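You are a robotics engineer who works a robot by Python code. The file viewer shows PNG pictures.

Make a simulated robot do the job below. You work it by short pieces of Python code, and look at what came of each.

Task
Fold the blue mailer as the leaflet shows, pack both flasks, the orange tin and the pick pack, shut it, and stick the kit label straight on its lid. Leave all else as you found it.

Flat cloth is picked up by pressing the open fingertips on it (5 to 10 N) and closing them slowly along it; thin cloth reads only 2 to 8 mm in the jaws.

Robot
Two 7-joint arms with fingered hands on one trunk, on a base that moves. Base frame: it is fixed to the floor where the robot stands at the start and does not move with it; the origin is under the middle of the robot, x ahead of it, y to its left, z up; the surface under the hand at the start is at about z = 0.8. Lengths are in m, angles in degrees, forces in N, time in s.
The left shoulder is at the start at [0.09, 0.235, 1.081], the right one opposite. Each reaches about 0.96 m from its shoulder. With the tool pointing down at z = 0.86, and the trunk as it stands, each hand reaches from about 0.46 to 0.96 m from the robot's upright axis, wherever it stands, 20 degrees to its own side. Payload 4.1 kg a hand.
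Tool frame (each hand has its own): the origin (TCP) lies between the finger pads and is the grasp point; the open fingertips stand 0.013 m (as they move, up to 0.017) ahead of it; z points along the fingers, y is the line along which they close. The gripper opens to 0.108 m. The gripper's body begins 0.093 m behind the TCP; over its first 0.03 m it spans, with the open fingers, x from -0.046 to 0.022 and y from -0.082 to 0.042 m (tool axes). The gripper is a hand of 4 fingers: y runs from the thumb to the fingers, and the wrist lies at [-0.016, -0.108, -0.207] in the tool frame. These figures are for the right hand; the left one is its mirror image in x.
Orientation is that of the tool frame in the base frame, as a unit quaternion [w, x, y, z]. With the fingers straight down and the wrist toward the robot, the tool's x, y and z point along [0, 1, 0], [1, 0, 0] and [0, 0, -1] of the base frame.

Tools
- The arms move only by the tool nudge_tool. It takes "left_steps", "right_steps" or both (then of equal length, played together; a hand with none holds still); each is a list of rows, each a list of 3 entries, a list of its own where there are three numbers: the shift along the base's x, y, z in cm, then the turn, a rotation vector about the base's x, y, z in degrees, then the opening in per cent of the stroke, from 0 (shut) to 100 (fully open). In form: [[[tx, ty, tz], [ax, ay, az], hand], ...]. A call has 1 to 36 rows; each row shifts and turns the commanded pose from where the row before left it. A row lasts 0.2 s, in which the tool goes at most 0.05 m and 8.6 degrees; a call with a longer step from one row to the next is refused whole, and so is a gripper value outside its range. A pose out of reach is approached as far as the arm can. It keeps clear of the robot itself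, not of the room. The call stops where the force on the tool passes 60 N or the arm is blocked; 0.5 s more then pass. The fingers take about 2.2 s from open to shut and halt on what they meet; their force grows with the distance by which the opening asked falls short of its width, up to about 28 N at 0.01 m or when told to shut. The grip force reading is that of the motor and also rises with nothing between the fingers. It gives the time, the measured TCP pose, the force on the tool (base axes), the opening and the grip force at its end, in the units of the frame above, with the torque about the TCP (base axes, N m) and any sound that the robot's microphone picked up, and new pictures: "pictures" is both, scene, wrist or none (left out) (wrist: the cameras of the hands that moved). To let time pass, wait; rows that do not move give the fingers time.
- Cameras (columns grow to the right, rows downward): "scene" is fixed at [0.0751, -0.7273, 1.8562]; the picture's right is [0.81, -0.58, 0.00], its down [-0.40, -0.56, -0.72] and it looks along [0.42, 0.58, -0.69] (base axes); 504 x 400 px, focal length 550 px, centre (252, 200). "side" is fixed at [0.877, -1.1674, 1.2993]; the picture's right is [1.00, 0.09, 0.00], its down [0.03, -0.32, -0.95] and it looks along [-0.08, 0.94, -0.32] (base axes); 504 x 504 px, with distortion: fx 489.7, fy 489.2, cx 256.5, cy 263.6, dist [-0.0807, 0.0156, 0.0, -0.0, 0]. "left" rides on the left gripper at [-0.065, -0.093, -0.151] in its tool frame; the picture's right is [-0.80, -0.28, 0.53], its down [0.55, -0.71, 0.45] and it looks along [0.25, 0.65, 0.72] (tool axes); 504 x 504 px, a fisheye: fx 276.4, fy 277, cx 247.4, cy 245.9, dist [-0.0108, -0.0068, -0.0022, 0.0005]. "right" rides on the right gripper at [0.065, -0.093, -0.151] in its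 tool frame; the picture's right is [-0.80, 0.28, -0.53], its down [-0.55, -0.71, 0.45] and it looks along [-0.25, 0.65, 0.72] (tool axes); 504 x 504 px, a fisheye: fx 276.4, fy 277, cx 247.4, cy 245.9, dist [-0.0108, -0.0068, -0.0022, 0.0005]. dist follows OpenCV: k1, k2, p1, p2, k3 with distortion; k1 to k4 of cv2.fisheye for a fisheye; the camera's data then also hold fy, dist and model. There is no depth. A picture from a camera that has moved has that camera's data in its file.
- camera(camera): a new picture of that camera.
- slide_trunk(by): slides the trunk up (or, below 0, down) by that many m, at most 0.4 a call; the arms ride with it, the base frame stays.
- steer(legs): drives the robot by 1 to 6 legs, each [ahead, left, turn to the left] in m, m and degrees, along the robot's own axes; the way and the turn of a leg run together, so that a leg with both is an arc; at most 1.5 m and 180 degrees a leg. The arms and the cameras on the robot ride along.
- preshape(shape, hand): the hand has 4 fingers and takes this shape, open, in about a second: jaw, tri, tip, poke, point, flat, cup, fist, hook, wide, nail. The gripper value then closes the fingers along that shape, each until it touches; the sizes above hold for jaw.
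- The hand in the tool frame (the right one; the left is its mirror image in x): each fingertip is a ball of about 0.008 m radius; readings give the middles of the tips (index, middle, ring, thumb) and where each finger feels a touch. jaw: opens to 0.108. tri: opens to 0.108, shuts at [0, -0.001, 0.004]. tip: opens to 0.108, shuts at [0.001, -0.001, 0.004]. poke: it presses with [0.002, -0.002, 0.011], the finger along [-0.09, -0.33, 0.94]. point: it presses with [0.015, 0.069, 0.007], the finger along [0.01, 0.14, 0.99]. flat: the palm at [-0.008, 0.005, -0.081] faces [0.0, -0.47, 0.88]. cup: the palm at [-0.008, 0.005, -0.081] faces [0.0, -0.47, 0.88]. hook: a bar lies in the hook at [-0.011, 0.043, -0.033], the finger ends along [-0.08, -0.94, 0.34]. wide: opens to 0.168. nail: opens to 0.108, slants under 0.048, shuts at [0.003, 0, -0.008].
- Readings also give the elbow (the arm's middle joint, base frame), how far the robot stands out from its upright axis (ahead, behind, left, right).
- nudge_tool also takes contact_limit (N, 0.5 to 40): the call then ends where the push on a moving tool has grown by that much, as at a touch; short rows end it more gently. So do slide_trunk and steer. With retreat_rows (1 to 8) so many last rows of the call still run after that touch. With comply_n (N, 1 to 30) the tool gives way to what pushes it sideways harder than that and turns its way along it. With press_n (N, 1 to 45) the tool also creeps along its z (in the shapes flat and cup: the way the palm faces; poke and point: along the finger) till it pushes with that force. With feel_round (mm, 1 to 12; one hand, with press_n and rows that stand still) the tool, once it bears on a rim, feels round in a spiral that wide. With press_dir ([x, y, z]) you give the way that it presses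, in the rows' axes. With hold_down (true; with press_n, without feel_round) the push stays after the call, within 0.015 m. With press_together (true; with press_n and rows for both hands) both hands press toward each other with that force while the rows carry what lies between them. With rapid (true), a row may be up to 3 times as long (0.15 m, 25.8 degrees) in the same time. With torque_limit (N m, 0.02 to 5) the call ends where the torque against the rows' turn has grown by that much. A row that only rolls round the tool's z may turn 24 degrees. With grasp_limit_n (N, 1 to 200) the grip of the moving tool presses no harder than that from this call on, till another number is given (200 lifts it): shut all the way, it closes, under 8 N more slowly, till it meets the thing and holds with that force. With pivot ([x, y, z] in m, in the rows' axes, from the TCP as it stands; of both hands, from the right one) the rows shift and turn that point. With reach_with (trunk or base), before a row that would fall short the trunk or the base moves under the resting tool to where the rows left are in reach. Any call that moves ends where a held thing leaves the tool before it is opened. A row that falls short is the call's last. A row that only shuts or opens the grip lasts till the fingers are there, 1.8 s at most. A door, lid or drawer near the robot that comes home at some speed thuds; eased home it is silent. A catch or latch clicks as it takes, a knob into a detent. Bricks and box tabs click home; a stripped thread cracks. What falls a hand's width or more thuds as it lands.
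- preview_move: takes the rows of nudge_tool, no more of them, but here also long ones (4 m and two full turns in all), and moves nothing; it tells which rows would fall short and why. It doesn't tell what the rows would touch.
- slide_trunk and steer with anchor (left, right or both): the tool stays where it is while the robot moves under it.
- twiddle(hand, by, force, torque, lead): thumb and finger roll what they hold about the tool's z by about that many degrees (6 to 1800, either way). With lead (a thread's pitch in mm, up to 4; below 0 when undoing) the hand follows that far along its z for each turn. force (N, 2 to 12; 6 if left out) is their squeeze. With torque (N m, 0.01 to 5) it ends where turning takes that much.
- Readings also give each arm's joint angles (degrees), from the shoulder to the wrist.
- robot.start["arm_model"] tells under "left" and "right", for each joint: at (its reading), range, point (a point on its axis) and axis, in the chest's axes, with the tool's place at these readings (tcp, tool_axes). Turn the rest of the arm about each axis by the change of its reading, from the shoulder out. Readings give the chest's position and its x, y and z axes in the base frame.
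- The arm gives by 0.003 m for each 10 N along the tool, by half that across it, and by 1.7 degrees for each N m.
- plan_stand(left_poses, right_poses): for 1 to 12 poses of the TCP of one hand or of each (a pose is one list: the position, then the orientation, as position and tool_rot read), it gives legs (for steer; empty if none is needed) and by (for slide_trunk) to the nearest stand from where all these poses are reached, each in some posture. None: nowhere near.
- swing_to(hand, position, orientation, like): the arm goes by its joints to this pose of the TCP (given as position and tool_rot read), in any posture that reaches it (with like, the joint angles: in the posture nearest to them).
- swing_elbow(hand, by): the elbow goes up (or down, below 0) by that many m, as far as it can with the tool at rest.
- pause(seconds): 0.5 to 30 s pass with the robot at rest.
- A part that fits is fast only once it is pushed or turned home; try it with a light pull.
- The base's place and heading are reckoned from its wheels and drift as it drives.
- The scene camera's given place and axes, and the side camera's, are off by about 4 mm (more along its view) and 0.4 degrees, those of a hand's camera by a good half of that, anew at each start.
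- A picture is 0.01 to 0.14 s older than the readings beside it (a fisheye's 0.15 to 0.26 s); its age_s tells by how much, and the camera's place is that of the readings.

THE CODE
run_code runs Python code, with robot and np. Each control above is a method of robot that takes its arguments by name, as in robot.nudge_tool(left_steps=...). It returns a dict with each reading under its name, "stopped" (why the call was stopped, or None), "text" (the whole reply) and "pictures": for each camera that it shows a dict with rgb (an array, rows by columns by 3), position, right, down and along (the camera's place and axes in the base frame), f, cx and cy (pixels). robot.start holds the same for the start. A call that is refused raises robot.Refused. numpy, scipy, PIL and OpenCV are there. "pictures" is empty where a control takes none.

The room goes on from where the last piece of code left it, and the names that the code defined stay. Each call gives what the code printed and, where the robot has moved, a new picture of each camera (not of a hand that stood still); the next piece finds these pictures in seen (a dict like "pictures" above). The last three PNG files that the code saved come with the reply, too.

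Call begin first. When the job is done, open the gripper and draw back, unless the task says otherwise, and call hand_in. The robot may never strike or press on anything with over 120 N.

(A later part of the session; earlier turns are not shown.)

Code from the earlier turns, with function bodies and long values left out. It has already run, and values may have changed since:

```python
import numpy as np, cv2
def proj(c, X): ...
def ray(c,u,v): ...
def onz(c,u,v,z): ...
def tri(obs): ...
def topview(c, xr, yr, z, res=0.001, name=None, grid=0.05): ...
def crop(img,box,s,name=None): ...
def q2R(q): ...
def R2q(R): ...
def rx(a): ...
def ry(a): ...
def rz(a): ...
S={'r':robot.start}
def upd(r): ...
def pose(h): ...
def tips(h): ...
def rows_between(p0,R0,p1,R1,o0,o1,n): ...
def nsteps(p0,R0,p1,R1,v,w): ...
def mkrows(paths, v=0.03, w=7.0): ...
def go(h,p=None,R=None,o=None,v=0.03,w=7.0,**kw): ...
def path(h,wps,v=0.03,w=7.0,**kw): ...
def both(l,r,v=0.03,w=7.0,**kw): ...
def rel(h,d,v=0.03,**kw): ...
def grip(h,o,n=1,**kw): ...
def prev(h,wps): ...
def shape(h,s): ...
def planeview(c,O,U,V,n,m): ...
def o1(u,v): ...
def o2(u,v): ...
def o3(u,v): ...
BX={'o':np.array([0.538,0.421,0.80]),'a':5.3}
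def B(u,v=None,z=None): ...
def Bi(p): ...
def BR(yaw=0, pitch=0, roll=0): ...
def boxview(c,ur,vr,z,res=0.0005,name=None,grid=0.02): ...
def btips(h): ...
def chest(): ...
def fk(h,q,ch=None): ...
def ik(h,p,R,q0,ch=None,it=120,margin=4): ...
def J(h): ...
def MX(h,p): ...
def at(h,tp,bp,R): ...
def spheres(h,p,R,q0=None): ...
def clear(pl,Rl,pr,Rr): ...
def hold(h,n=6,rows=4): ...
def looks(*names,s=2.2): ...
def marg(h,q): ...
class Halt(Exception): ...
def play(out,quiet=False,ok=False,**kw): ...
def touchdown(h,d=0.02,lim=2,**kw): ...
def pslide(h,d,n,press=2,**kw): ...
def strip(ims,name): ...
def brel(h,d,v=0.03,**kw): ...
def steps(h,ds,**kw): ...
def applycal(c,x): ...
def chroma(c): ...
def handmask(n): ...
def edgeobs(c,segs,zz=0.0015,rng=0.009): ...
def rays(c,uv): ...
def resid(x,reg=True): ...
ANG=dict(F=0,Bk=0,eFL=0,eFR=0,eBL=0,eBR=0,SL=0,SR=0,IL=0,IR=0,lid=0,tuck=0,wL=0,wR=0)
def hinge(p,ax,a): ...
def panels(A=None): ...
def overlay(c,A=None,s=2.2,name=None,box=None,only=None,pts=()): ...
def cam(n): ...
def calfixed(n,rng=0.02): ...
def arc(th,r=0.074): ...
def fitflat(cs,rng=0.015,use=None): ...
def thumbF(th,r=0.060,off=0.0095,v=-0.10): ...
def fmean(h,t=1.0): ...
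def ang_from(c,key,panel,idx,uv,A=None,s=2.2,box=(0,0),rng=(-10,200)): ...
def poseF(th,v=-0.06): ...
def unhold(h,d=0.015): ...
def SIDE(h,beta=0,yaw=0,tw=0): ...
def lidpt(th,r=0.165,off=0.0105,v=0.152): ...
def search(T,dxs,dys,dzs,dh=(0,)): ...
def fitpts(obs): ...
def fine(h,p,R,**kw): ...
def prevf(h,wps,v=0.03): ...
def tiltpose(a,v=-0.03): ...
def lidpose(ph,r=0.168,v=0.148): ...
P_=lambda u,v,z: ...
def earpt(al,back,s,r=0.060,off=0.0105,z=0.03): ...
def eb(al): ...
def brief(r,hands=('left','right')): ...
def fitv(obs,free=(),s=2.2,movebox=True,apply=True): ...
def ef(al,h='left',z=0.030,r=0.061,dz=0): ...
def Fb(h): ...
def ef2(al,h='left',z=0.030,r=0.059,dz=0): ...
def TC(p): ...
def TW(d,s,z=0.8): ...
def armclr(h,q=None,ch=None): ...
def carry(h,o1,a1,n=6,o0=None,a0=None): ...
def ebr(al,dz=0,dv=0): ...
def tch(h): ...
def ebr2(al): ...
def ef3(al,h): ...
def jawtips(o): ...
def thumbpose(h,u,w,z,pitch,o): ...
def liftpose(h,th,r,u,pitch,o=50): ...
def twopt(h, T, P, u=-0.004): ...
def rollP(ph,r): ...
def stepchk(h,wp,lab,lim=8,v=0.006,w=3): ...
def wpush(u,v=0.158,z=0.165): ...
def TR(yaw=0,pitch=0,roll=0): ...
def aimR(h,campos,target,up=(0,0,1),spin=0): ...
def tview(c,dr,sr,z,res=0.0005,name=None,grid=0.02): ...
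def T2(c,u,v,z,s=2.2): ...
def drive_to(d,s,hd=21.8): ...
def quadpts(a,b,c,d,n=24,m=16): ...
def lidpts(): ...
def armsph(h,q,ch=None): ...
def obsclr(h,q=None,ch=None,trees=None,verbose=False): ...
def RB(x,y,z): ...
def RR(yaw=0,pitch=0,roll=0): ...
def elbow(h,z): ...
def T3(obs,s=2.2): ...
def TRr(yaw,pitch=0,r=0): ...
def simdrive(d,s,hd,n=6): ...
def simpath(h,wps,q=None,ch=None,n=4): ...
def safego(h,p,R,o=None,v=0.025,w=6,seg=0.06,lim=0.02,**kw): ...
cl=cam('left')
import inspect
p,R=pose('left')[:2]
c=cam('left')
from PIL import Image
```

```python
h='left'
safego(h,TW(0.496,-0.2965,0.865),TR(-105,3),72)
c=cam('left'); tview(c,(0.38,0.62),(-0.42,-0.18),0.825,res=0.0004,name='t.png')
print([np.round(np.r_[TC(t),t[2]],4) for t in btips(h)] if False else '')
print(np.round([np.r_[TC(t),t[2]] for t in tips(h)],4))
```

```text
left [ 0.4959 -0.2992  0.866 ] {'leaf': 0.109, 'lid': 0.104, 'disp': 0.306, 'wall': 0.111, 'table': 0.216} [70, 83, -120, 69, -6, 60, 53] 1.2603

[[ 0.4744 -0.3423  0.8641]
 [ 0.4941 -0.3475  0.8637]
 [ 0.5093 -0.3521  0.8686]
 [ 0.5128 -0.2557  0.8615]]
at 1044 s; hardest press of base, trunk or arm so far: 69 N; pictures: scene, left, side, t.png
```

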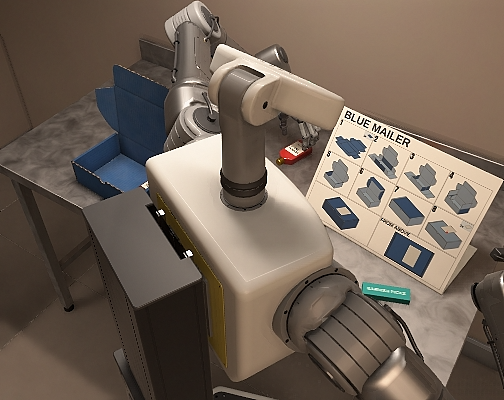

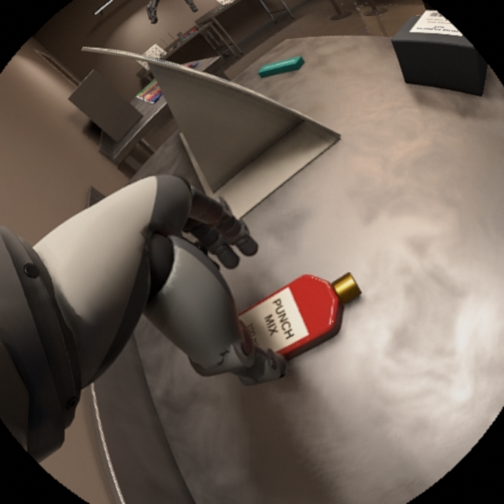

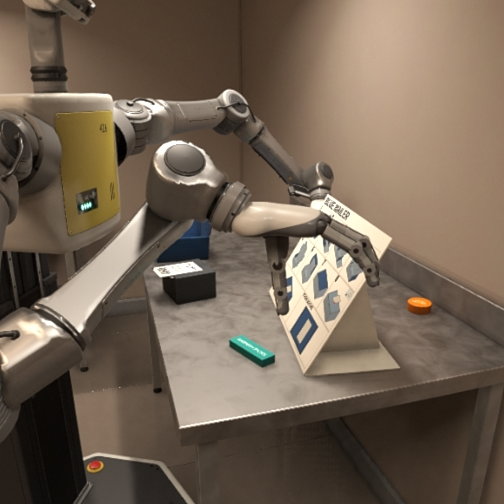

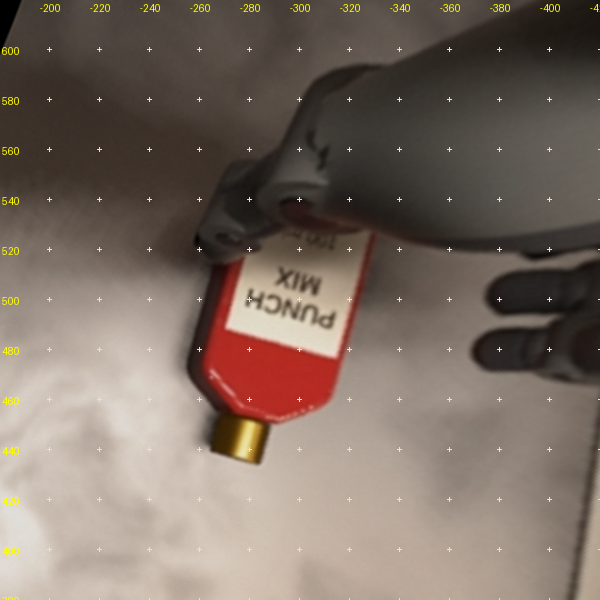

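```python
r=go(h,TW(0.496,-0.295,0.8175),TR(-105,3),72,v=0.01,contact_limit=4,ok=True)
print(r['stopped'],np.round(np.r_[TC(pose(h)[0]),pose(h)[0][2]],4),Fb(h),obsclr(h))
if r['stopped'] is None:
    grip(h,30,2,grasp_limit_n=16); grip(h,30,2,grasp_limit_n=16)
    print(tch(h), np.round([np.r_[TC(t),t[2]] for t in tips(h)],4))
c=cam('left'); Image.fromarray(c['rgb']).resize((1008,1008),Image.LANCZOS).save('l.png')
```

```text
t=1047.8 | l box=[378.8, -295.2, 15.7] F=[0.0, 0.0, 0.3] op=0.0779 g=0.0
    hardest press of base, trunk or arm so far: 69 N
    stops so far: 1
None [ 0.4958 -0.2922  0.8157] [0.  0.  0.3] {'leaf': 0.115, 'lid': 0.081, 'disp': 0.292, 'wall': 0.111}
t=1049.5 | l box=[378.9, -295.2, 15.8] F=[-0.7, -0.9, 0.5] op=0.0495 g=16.0
    left_mean force: [-0.05, 0.26, 0.05]
    left_touch: [[-0.0086, 0.0265, 0.0036], [0.0099, 0.0272, 0.0037], [0.0283, 0.0286, 0.0003], [0.0026, -0.0287, 0.0025]]
    right_mean force: [0.16, -0.16, -0.09]
    hardest press of base, trunk or arm so far: 69 N
    stops so far: 1
t=1050.4 | l box=[378.9, -295.2, 15.7] F=[-0.5, -1.6, 0.6] op=0.0491 g=16.0
    left_mean force: [-0.07, 0.3, 0.07]
    left_touch: [[-0.0086, 0.0268, 0.0038], [0.0105, 0.0281, 0.004], [0.0279, 0.0283, -0.0007], [0.0024, -0.0293, 0.0031]]
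    right_mean force: [0.16, -0.14, -0.06]
    hardest press of base, trunk or arm so far: 69 N
    stops so far: 1
[[-0.0086, 0.0268, 0.0038], [0.0105, 0.0281, 0.004], [0.0279, 0.0283, -0.0007], [0.0024, -0.0293, 0.0031]] [[ 0.4796 -0.3208  0.8126]
 [ 0.4974 -0.327   0.8139]
 [ 0.5141 -0.3316  0.8172]
 [ 0.5075 -0.2605  0.8105]]
at 1050 s; hardest press of base, trunk or arm so far: 69 N; pictures: scene, left, side, l.png
```

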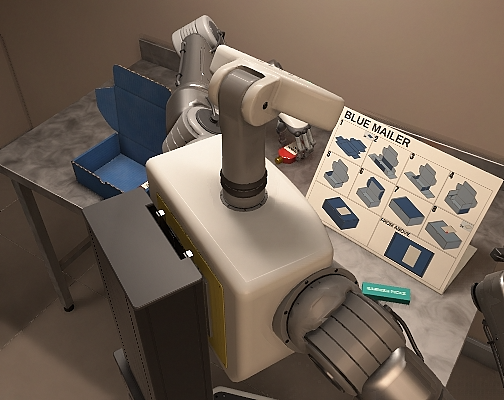

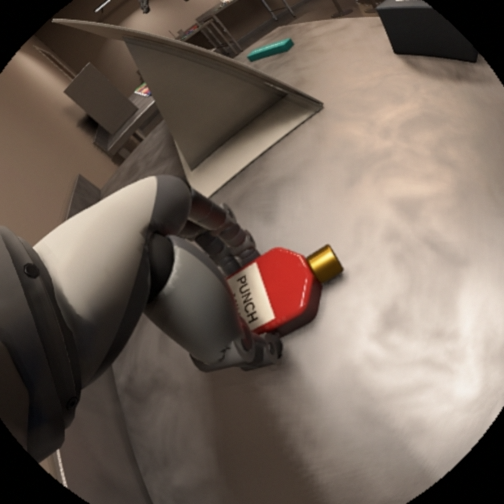

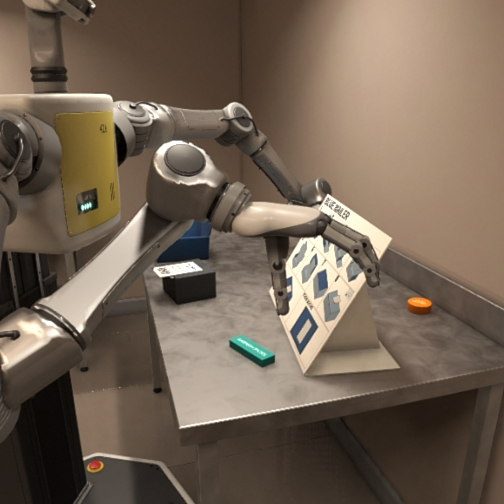

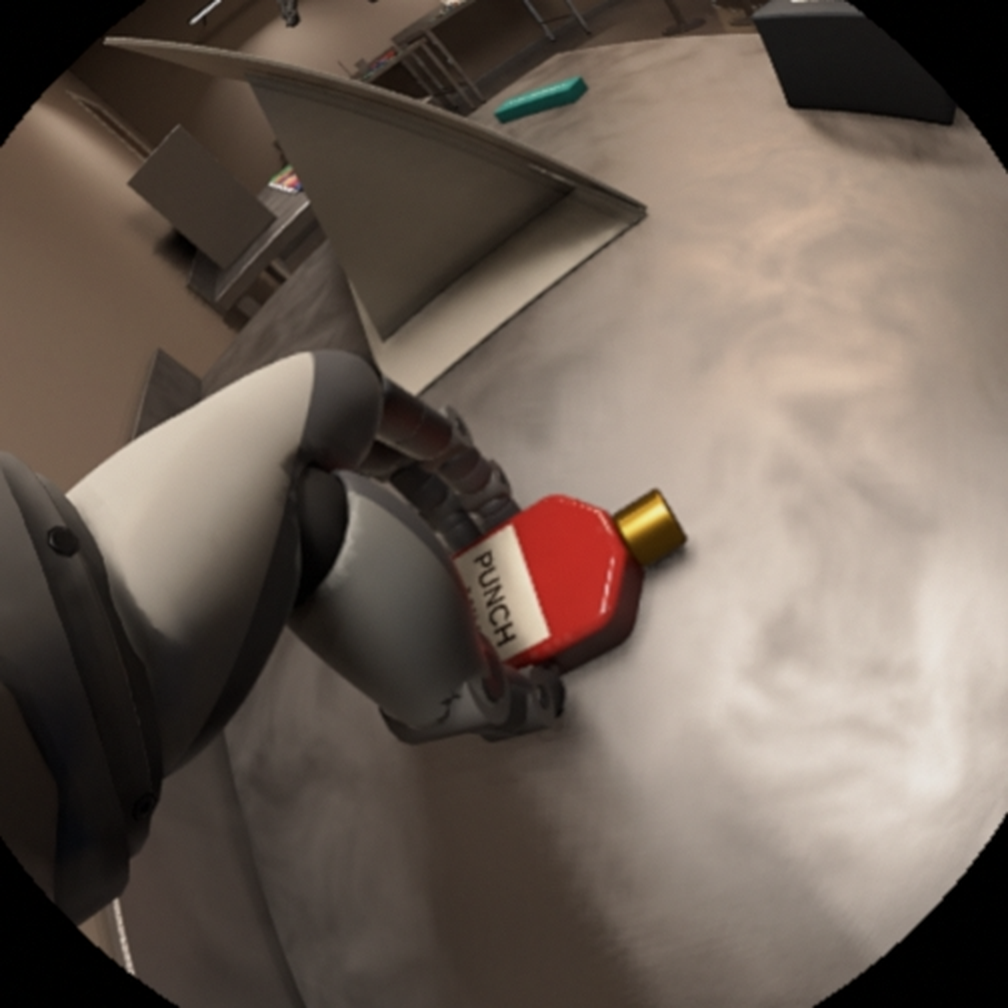

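```python
G_red=(pose(h)[0].copy(),pose(h)[1].copy())
safego(h,TW(0.496,-0.2935,0.86),TR(-105,3),v=0.012)
print(Fb(h),S['r']['left_opening'])
safego(h,TW(0.49,-0.285,1.04),TR(-105,3),v=0.025)
print(Fb(h),S['r']['left_opening'])
print(TC(S['r']['robot x, y, heading']),S['r']['robot x, y, heading'])
simdrive(-0.5,-0.55,-4.8)
```

```text
left [ 0.4954 -0.2927  0.861 ] {'leaf': 0.113, 'lid': 0.099, 'disp': 0.304, 'wall': 0.111, 'table': 0.209} [68, 83, -120, 68, -5, 61, 52] 1.2579
[ 0.47644333 -0.15166329 -1.3       ] 0.049
left [ 0.4906 -0.2847  1.0365] {'leaf': 0.117, 'lid': 0.161, 'disp': 0.33, 'wall': 0.117, 'table': 0.386} [88, 95, -119, 73, -19, 73, 69] 1.3334
[-0.0692467   0.44181998 -1.        ] 0.049
[-0.22087549 -0.53649754] [0.3553, -0.2457, -4.8]
{'lleaf': 0.115, 'llid': 0.105, 'lwall': 0.119}
at 1055 s; hardest press of base, trunk or arm so far: 69 N; pictures: scene, left, side
```

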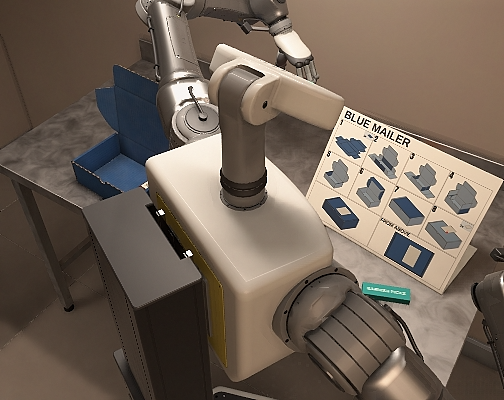

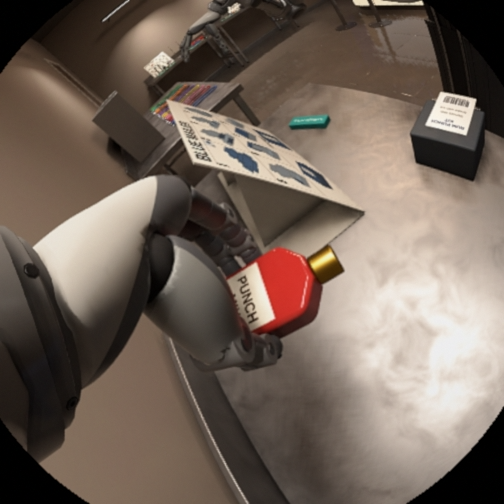

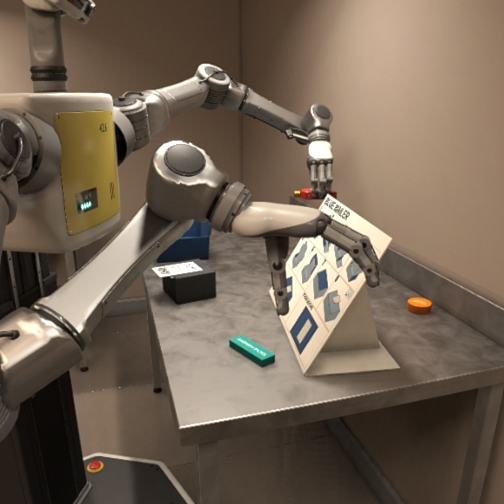

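```python
drive_to(-0.5,-0.55,-4.8)
print(np.round(np.r_[TC(pose(h)[0]),pose(h)[0][2]],3), S['r']['left_opening'])
for tgt in [(-0.55,-0.55,21.4),(-0.6,-0.2,-4.8),(-0.6,0.07,-4.8),(-0.6,0.07,21.4),(-0.55,0.07,21.4)]:
    print(tgt,end=' '); simdrive(*tgt)
```

```text
t=1057.8 | l box=[91.6, -312.8, 237.8] F=[-0.5, 0.4, -0.2] op=0.0490 g=16.1 | r box=[-164.2, -1094.5, 259.0] F=[0.6, -1.2, 0.1] op=0.1040 g=0.0
    left_touch: [[-0.0088, 0.027, 0.0035], [0.0105, 0.0272, 0.0034], [0.0264, 0.0275, 0.0005], [0.0033, -0.0292, 0.0021]]
    hardest press of base, trunk or arm so far: 69 N
    stops so far: 1
robot [-0.50441354 -0.5428553 ] -4.5
[ 0.208 -0.289  1.038] 0.049
(-0.55, -0.55, 21.4) {'llid': 0.102}
(-0.6, -0.2, -4.8) {'llid': 0.047}
(-0.6, 0.07, -4.8) {'llid': 0.035}
(-0.6, 0.07, 21.4) {'llid': 0.035}
(-0.55, 0.07, 21.4) {'llid': 0.015}
at 1058 s; hardest press of base, trunk or arm so far: 69 N; pictures: scene, right, left, side
```

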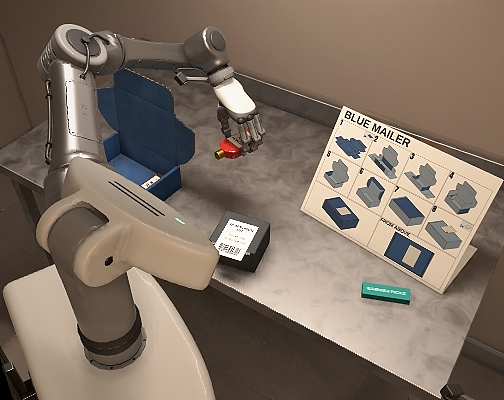

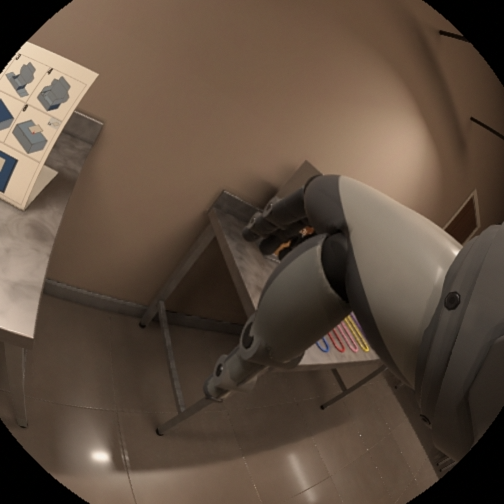

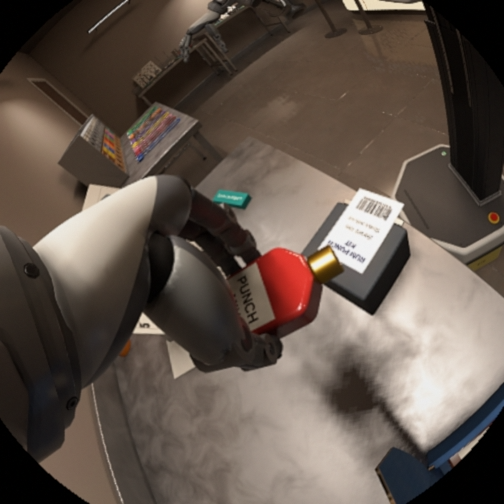

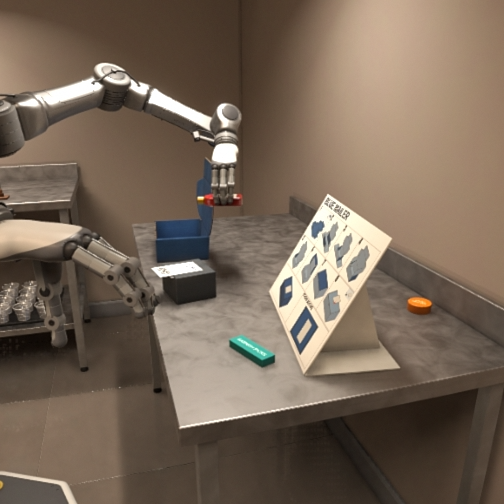

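```python
drive_to(-0.55,-0.5,21.4)
print(np.round(np.r_[TC(pose(h)[0]),pose(h)[0][2]],3), S['r']['left_opening'],J(h))
safego(h,RB(0.55,0.15,1.02),RR(-88,3),v=0.035)
simdrive(-0.49,0.07,21.4)
```

```text
t=1060.7 | l box=[-155.8, -5.9, 238.5] F=[-0.2, 0.7, -0.7] op=0.0491 g=15.8 | r box=[-49.5, -819.4, 260.4] F=[-0.4, 0.2, -0.3] op=0.1040 g=0.0
    left_touch: [[-0.0091, 0.0272, 0.0036], [0.0098, 0.0266, 0.0041], [0.0266, 0.0276, -0.0001], [0.0026, -0.0292, 0.0031]]
    hardest press of base, trunk or arm so far: 69 N
    stops so far: 1
robot [-0.54838722 -0.50146489] 21.1
[-0.017  0.035  1.038] 0.0491 [  88.    95.2 -118.9   72.9  -19.8   73.    69.3]
left [-4.0000e-04 -3.5450e-01  1.0215e+00] {'leaf': 0.374, 'lid': 0.244, 'disp': 0.135, 'wall': 0.641, 'table': 0.371} [98, 70, -115, 104, -30, 36, 103] 1.353
{'ldisp': 0.137}
at 1068 s; hardest press of base, trunk or arm so far: 69 N; pictures: scene, right, left, side
```

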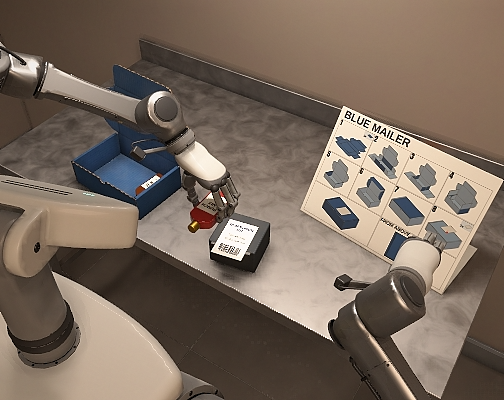

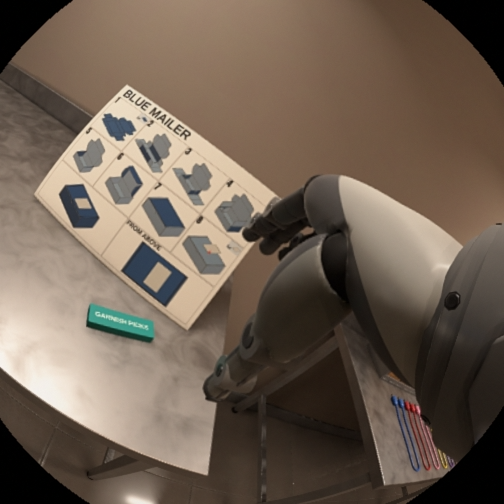

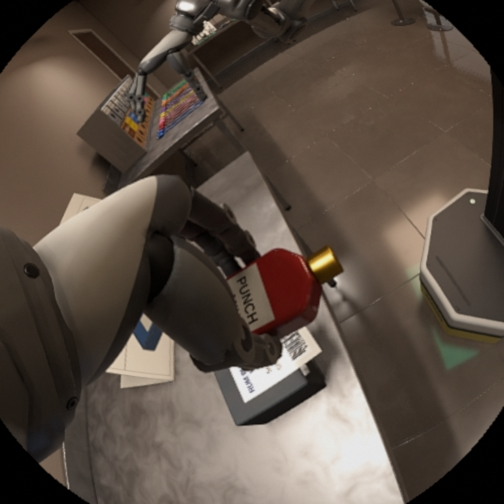

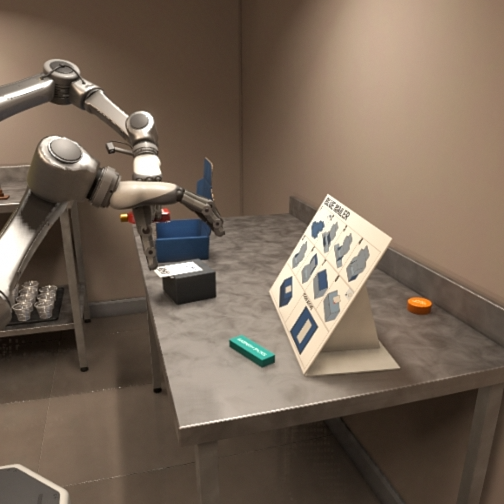

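```python
c=seen['right']
Image.fromarray(c['rgb'][70:340,20:300]).resize((1120,1080),Image.LANCZOS).save('leaf.png')
drive_to(-0.49,0.07,21.4)
print(np.round(np.r_[TC(pose(h)[0]),pose(h)[0][2]],3), S['r']['left_opening'],J(h))
```

```text
t=1072.1 | l box=[-97.6, 167.7, 220.7] F=[-0.6, 0.7, -0.5] op=0.0492 g=16.0 | r box=[-34.9, -257.8, 260.8] F=[0.3, 0.2, 0.1] op=0.1040 g=0.0
    left_touch: [[-0.0087, 0.0264, 0.0041], [0.0102, 0.0272, 0.0037], [0.0274, 0.0281, 0.0005], [0.0028, -0.0296, 0.0034]]
    hardest press of base, trunk or arm so far: 69 N
    stops so far: 1
robot [-0.49495785  0.05757224] 21.2
[0.054 0.204 1.021] 0.0492 [  97.9   70.2 -114.9  104.3  -29.5   36.5  102.7]
at 1072 s; hardest press of base, trunk or arm so far: 69 N; pictures: scene, right, left, side, leaf.png
```

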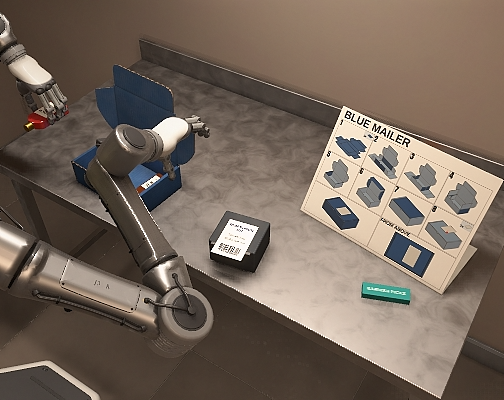

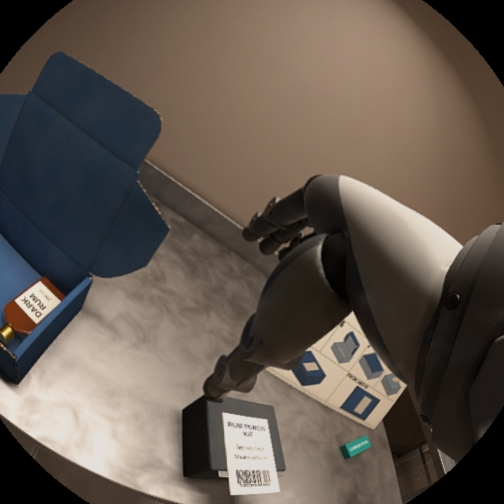

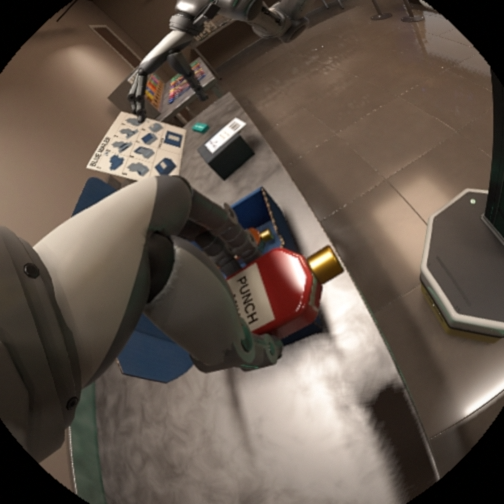

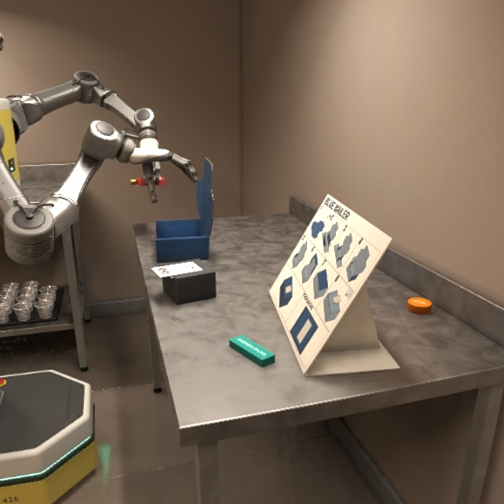

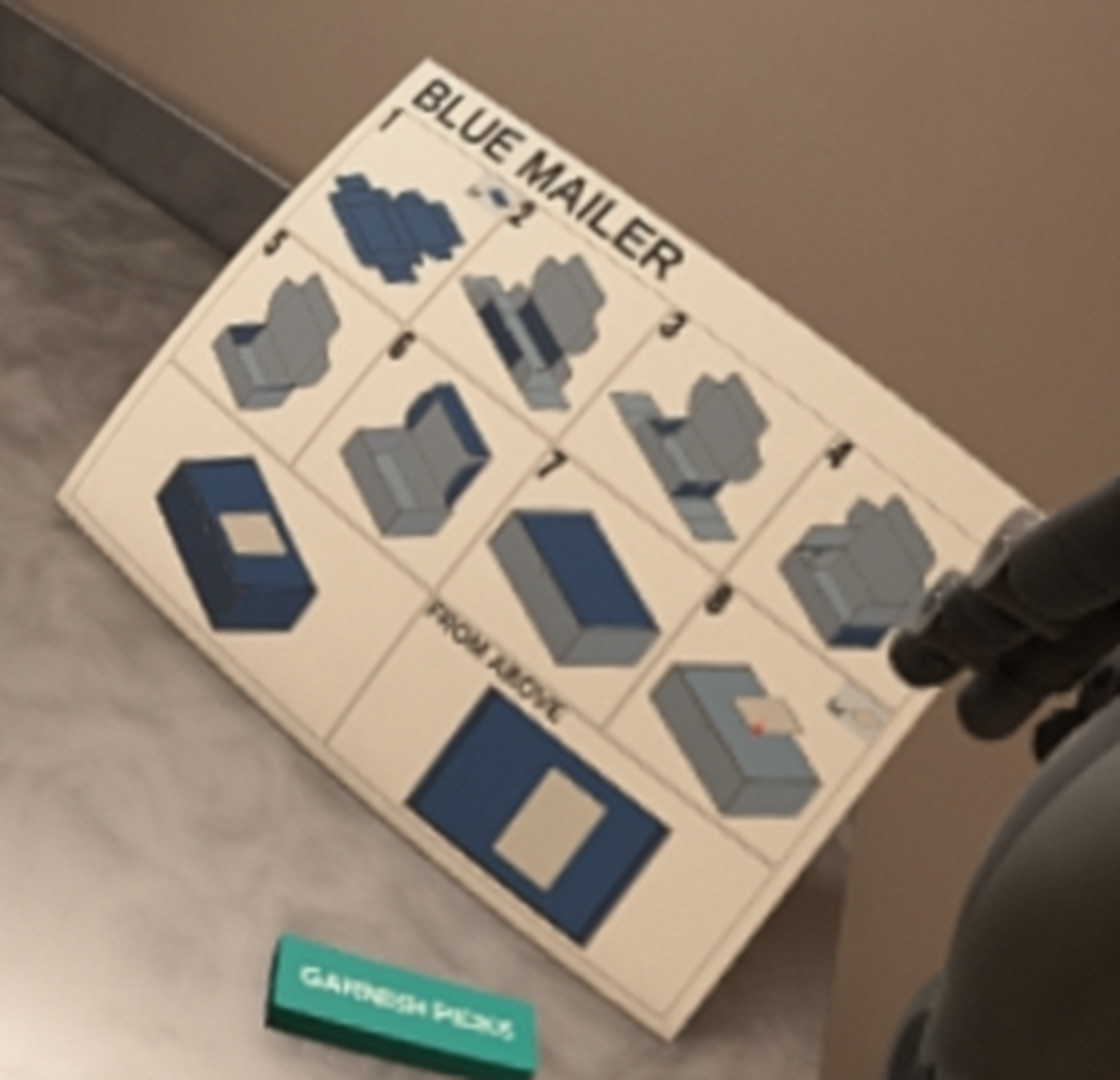

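```python
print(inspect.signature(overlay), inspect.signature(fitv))
safego(h,B(-0.02,0.05,0.19),BR(-90,3),v=0.03)
cl=cam('left'); cr=cam('right')
overlay(cl,ANG,name='ol.png'); overlay(cr,ANG,name='or.png')
print(BX,ANG)
```

```text
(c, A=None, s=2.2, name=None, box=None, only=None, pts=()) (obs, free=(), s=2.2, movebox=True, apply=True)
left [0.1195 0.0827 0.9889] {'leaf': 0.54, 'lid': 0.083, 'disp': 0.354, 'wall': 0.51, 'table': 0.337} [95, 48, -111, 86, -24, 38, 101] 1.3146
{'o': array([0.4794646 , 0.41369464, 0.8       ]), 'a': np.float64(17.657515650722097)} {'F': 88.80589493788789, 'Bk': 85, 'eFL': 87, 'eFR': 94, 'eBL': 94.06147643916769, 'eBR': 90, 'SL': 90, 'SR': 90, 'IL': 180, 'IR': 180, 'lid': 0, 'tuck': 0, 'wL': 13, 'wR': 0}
at 1076 s; hardest press of base, trunk or arm so far: 69 N; pictures: scene, left, side, ol.png, or.png
```

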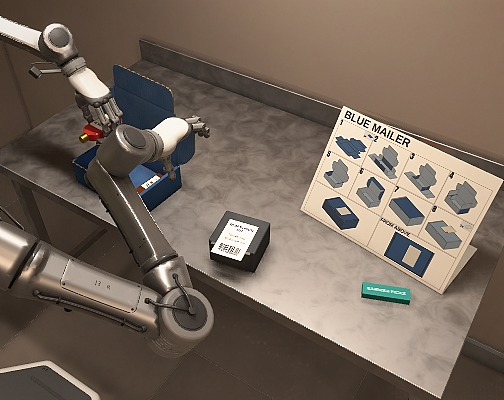

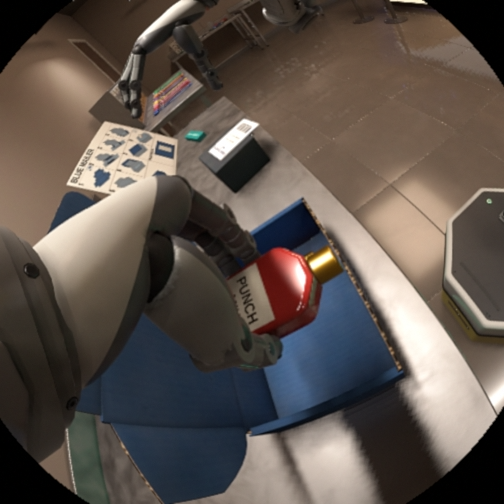

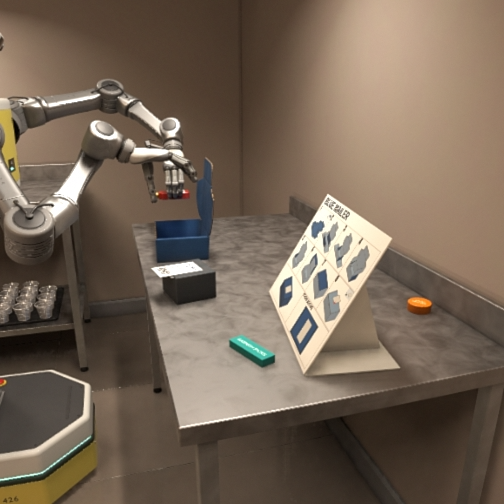

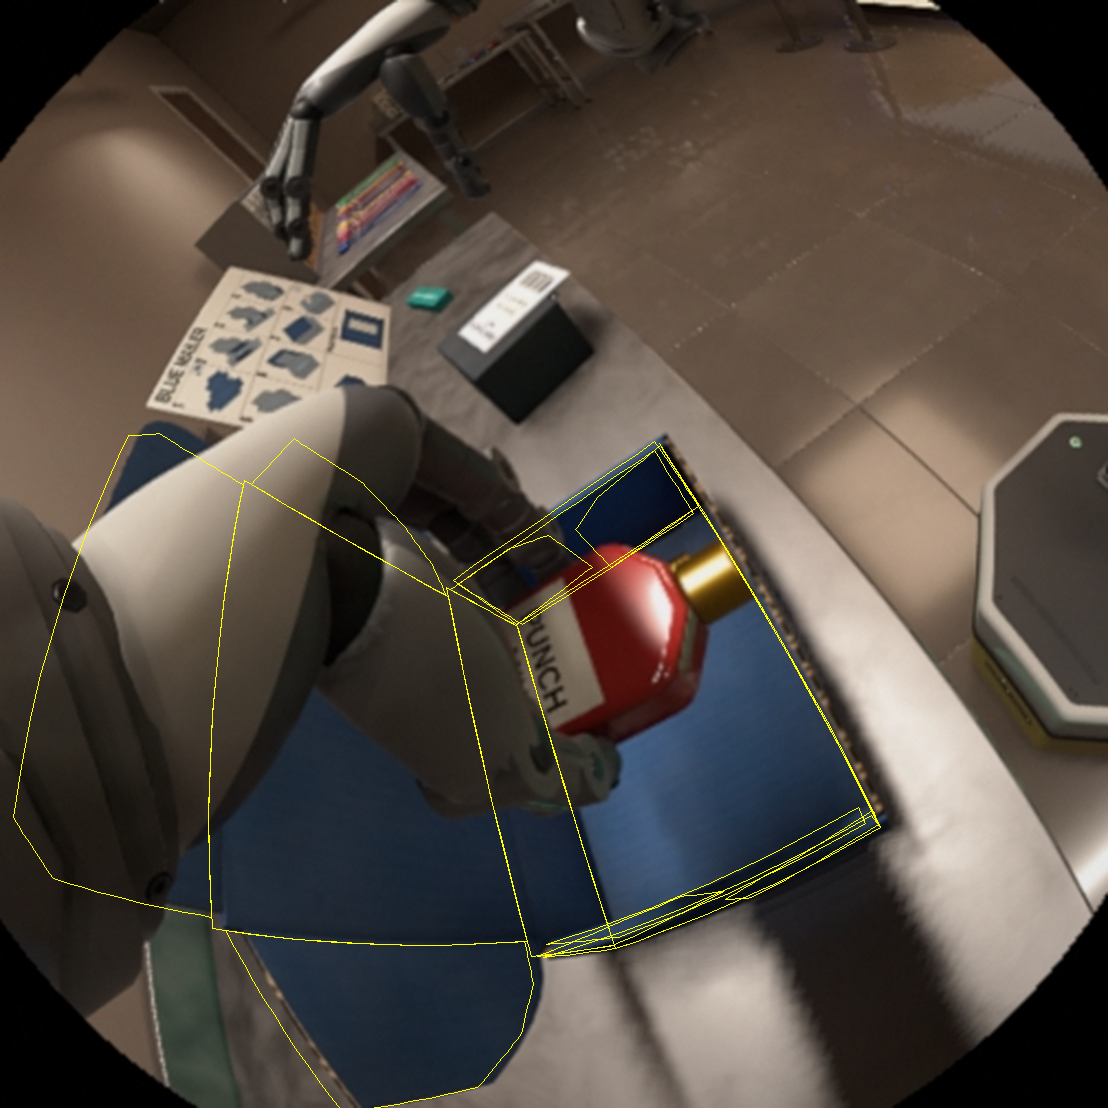

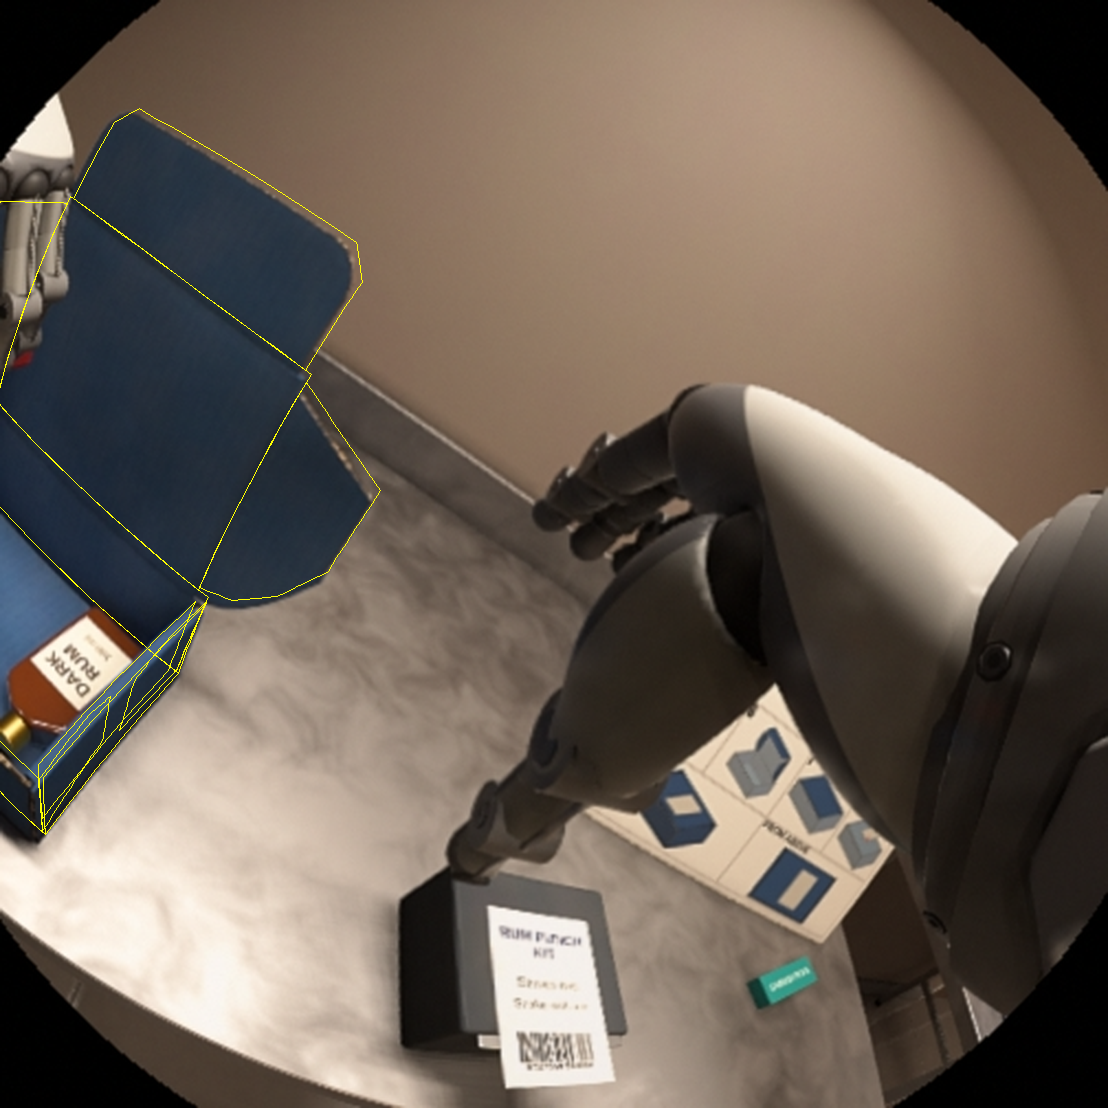

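```python
print(fitv([(cl,666,436,'SR',1),(cl,888,825,'SL',1),(cl,548,958,'SL',2),(cr,37,778,'SR',1),(cr,205,604,'SR',2)],free=()))
print(BX, TC(BX['o']))
overlay(cl,ANG,name='ol.png')
boxview(cr,(-0.11,0.11),(-0.14,0.14),0.028,res=0.0004,name='b.png')
```

```text
res [[-3, 5], [-8, -5], [0, 2], [-5, 1], [-6, 3]]
move [-4.1  1.6 -0.6] {}
{'o': array([0.47535225, 0.41531446, 0.8       ]), 'a': np.float64(17.06169496525465)}
None
{'o': array([0.47535225, 0.41531446, 0.8       ]), 'a': np.float64(17.06169496525465)} [0.13607084 0.03266148]
at 1076 s; hardest press of base, trunk or arm so far: 69 N; pictures: ol.png, b.png
```

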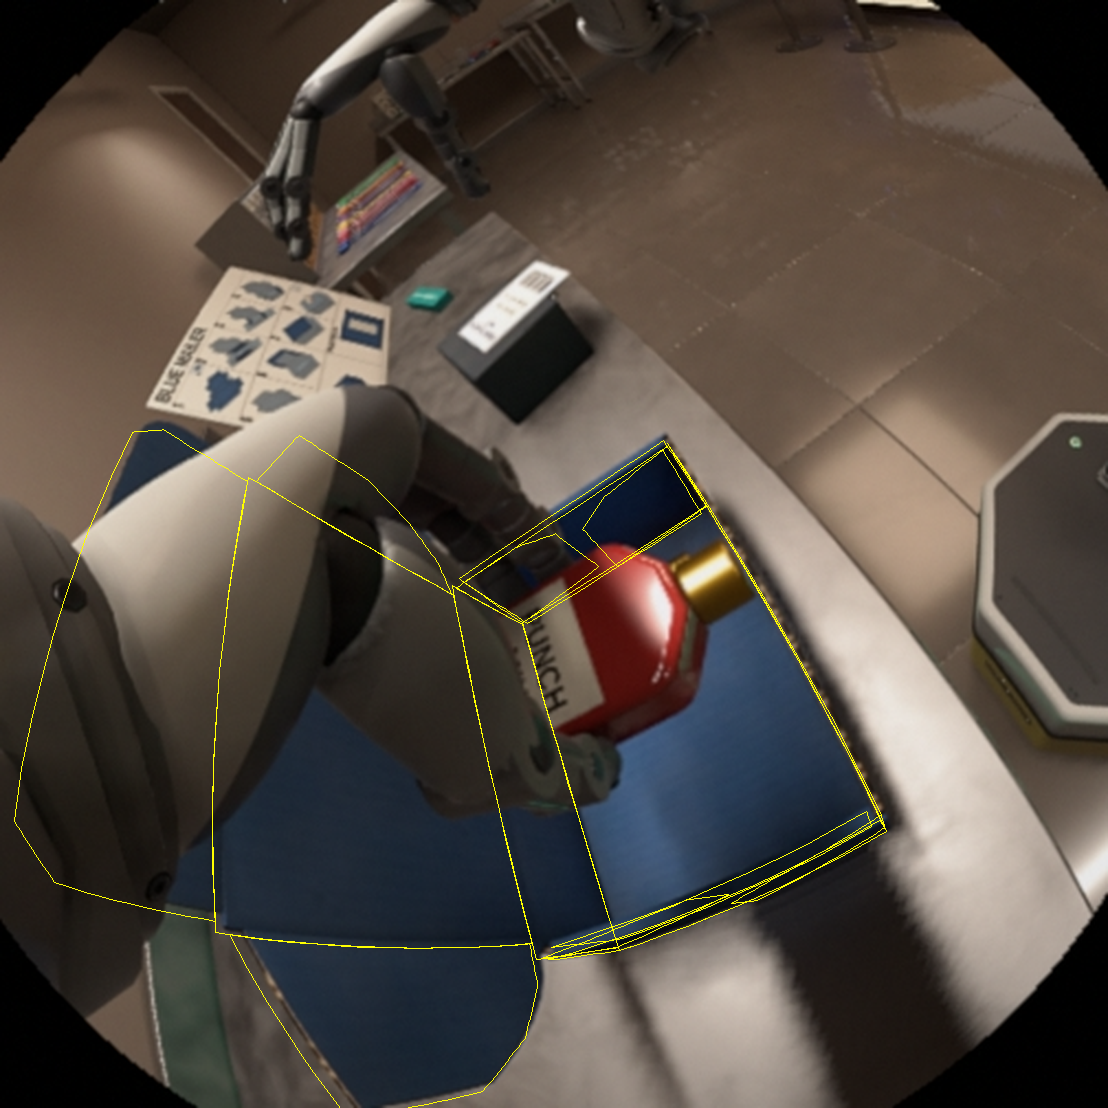

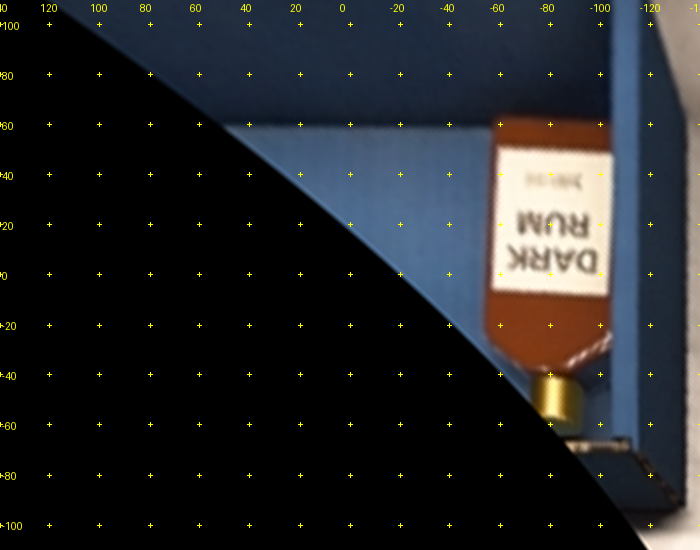

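```python
safego(h,B(0.010,0.004,0.13),BR(-90,3),v=0.025,lim=0.005)
r=go(h,B(0.011,0.004,0.06),BR(-90,3),v=0.012,contact_limit=3,ok=True); print(r['stopped'],Bi(pose(h)[0]),Fb(h))
cl=cam('left'); Image.fromarray(cl['rgb']).resize((1008,1008),Image.LANCZOS).save('l.png')
cr=cam('right'); boxview(cr,(-0.11,0.11),(-0.14,0.14),0.028,res=0.0004,name='b.png')
```

```text
left [0.1469 0.0339 0.9288] {'leaf': 0.469, 'lid': 0.032, 'disp': 0.286, 'wall': 0.48, 'table': 0.278} [90, 38, -110, 74, -23, 38, 98] 1.262
t=1082.0 | l box=[11.5, 6.0, 61.0] F=[-0.7, -0.4, -1.6] op=0.0489 g=16.0
    left_touch: [[-0.01, 0.0264, 0.0043], [0.0098, 0.0262, 0.0039], [0.0264, 0.0283, 0.0], [0.0027, -0.0295, 0.0028]]
    hardest press of base, trunk or arm so far: 69 N
    stops so far: 1
None [0.01150646 0.00597238 0.061     ] [-0.65403545 -0.426893   -1.6       ]
at 1082 s; hardest press of base, trunk or arm so far: 69 N; pictures: scene, left, side, l.png, b.png
```

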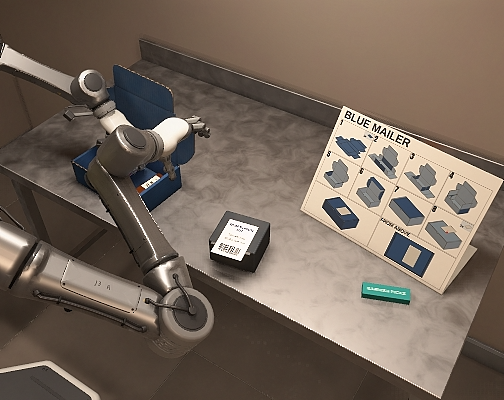

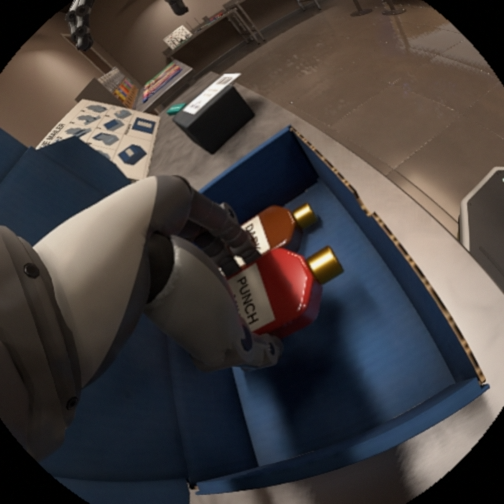

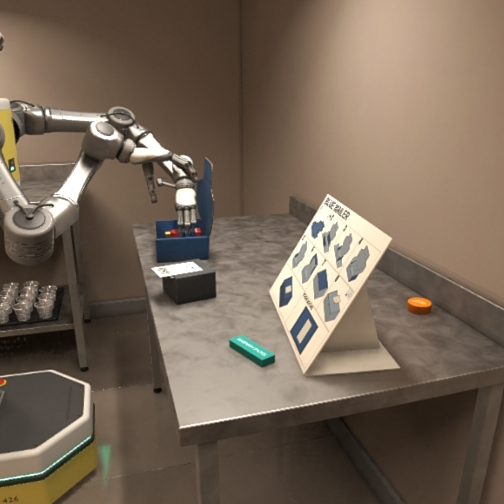

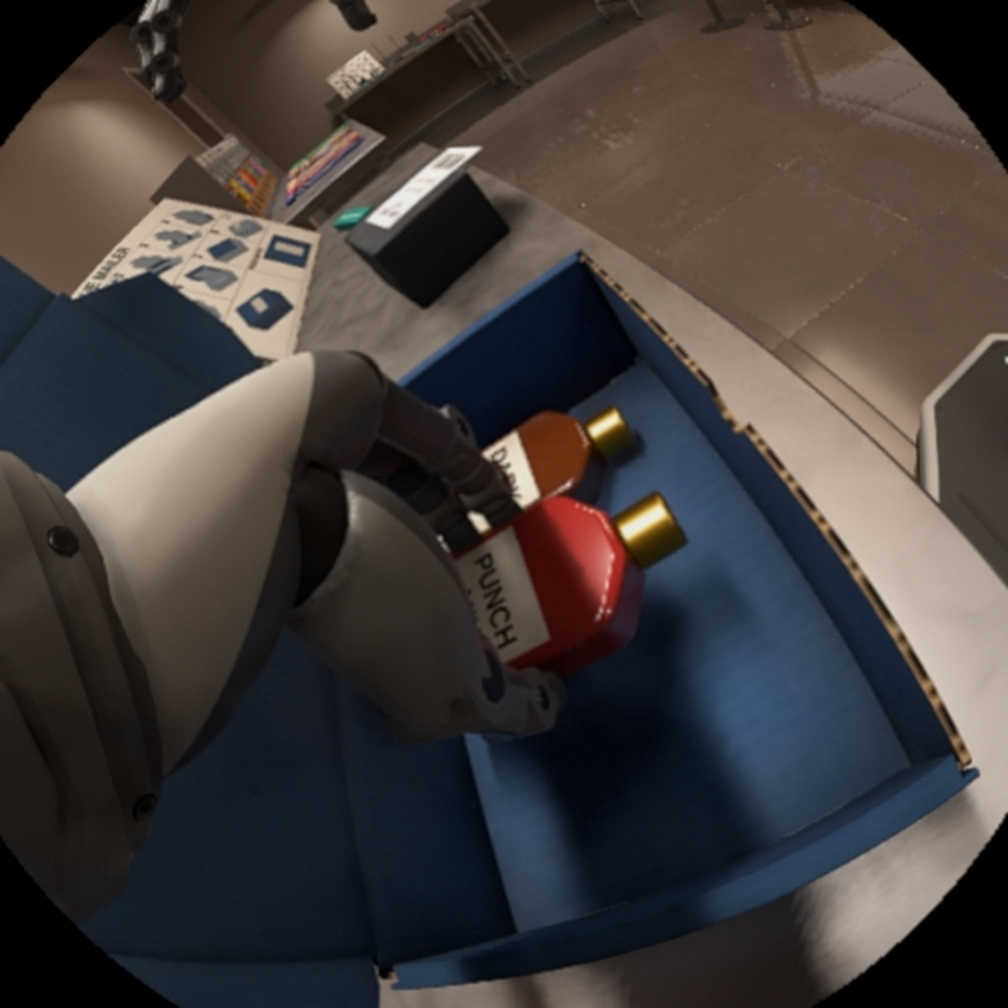

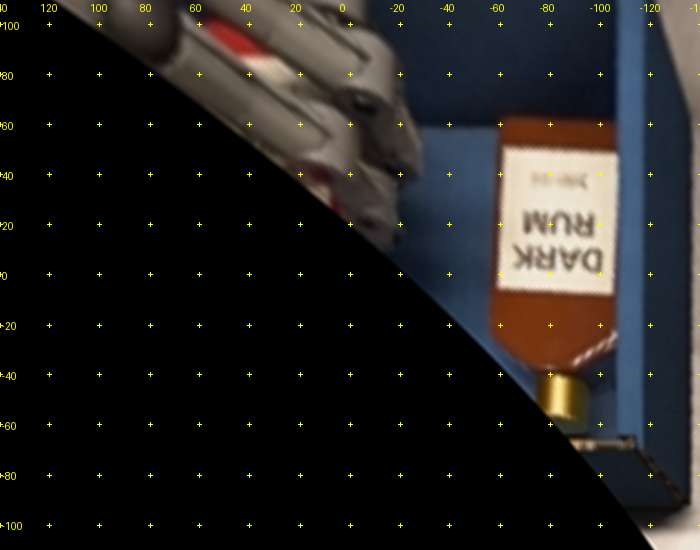

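```python
r=go(h,B(0.011,0.001,0.030),BR(-90,3),v=0.008,contact_limit=3,ok=True,quiet=True); print(r['stopped'],Bi(pose(h)[0]),Fb(h))
r=go(h,B(0.011,0.001,0.016),BR(-90,3),v=0.002,contact_limit=2,ok=True,quiet=True); print(r['stopped'],Bi(pose(h)[0]),Fb(h),tch(h))
```

```text
None [0.00974508 0.00159659 0.0322    ] [-0.62469532 -0.33129406 -1.4       ]
t=1085.8 | l box=[13.2, 0.9, 20.2] F=[0.4, 0.1, -1.2] op=0.0489 g=15.6
    left_touch: [[-0.0083, 0.0265, 0.0049], [0.0104, 0.0271, 0.004], [0.0272, 0.0284, -0.0004], [0.0024, -0.0288, 0.0039]]
    hardest press of base, trunk or arm so far: 69 N
    stops so far: 1
    stopped in row 8 (left hand): the force on the tool changed by as much as was asked
stopped in row 8 (left hand): the force on the tool changed by as much as was asked; the commanded pose now lies on the row's line, as far along as the tool got [0.01317906 0.00085648 0.0202    ] [ 0.44107601  0.07383737 -1.2       ] [[-0.0083, 0.0265, 0.0049], [0.0104, 0.0271, 0.004], [0.0272, 0.0284, -0.0004], [0.0024, -0.0288, 0.0039]]
at 1086 s; hardest press of base, trunk or arm so far: 69 N; pictures: scene, left, side
```

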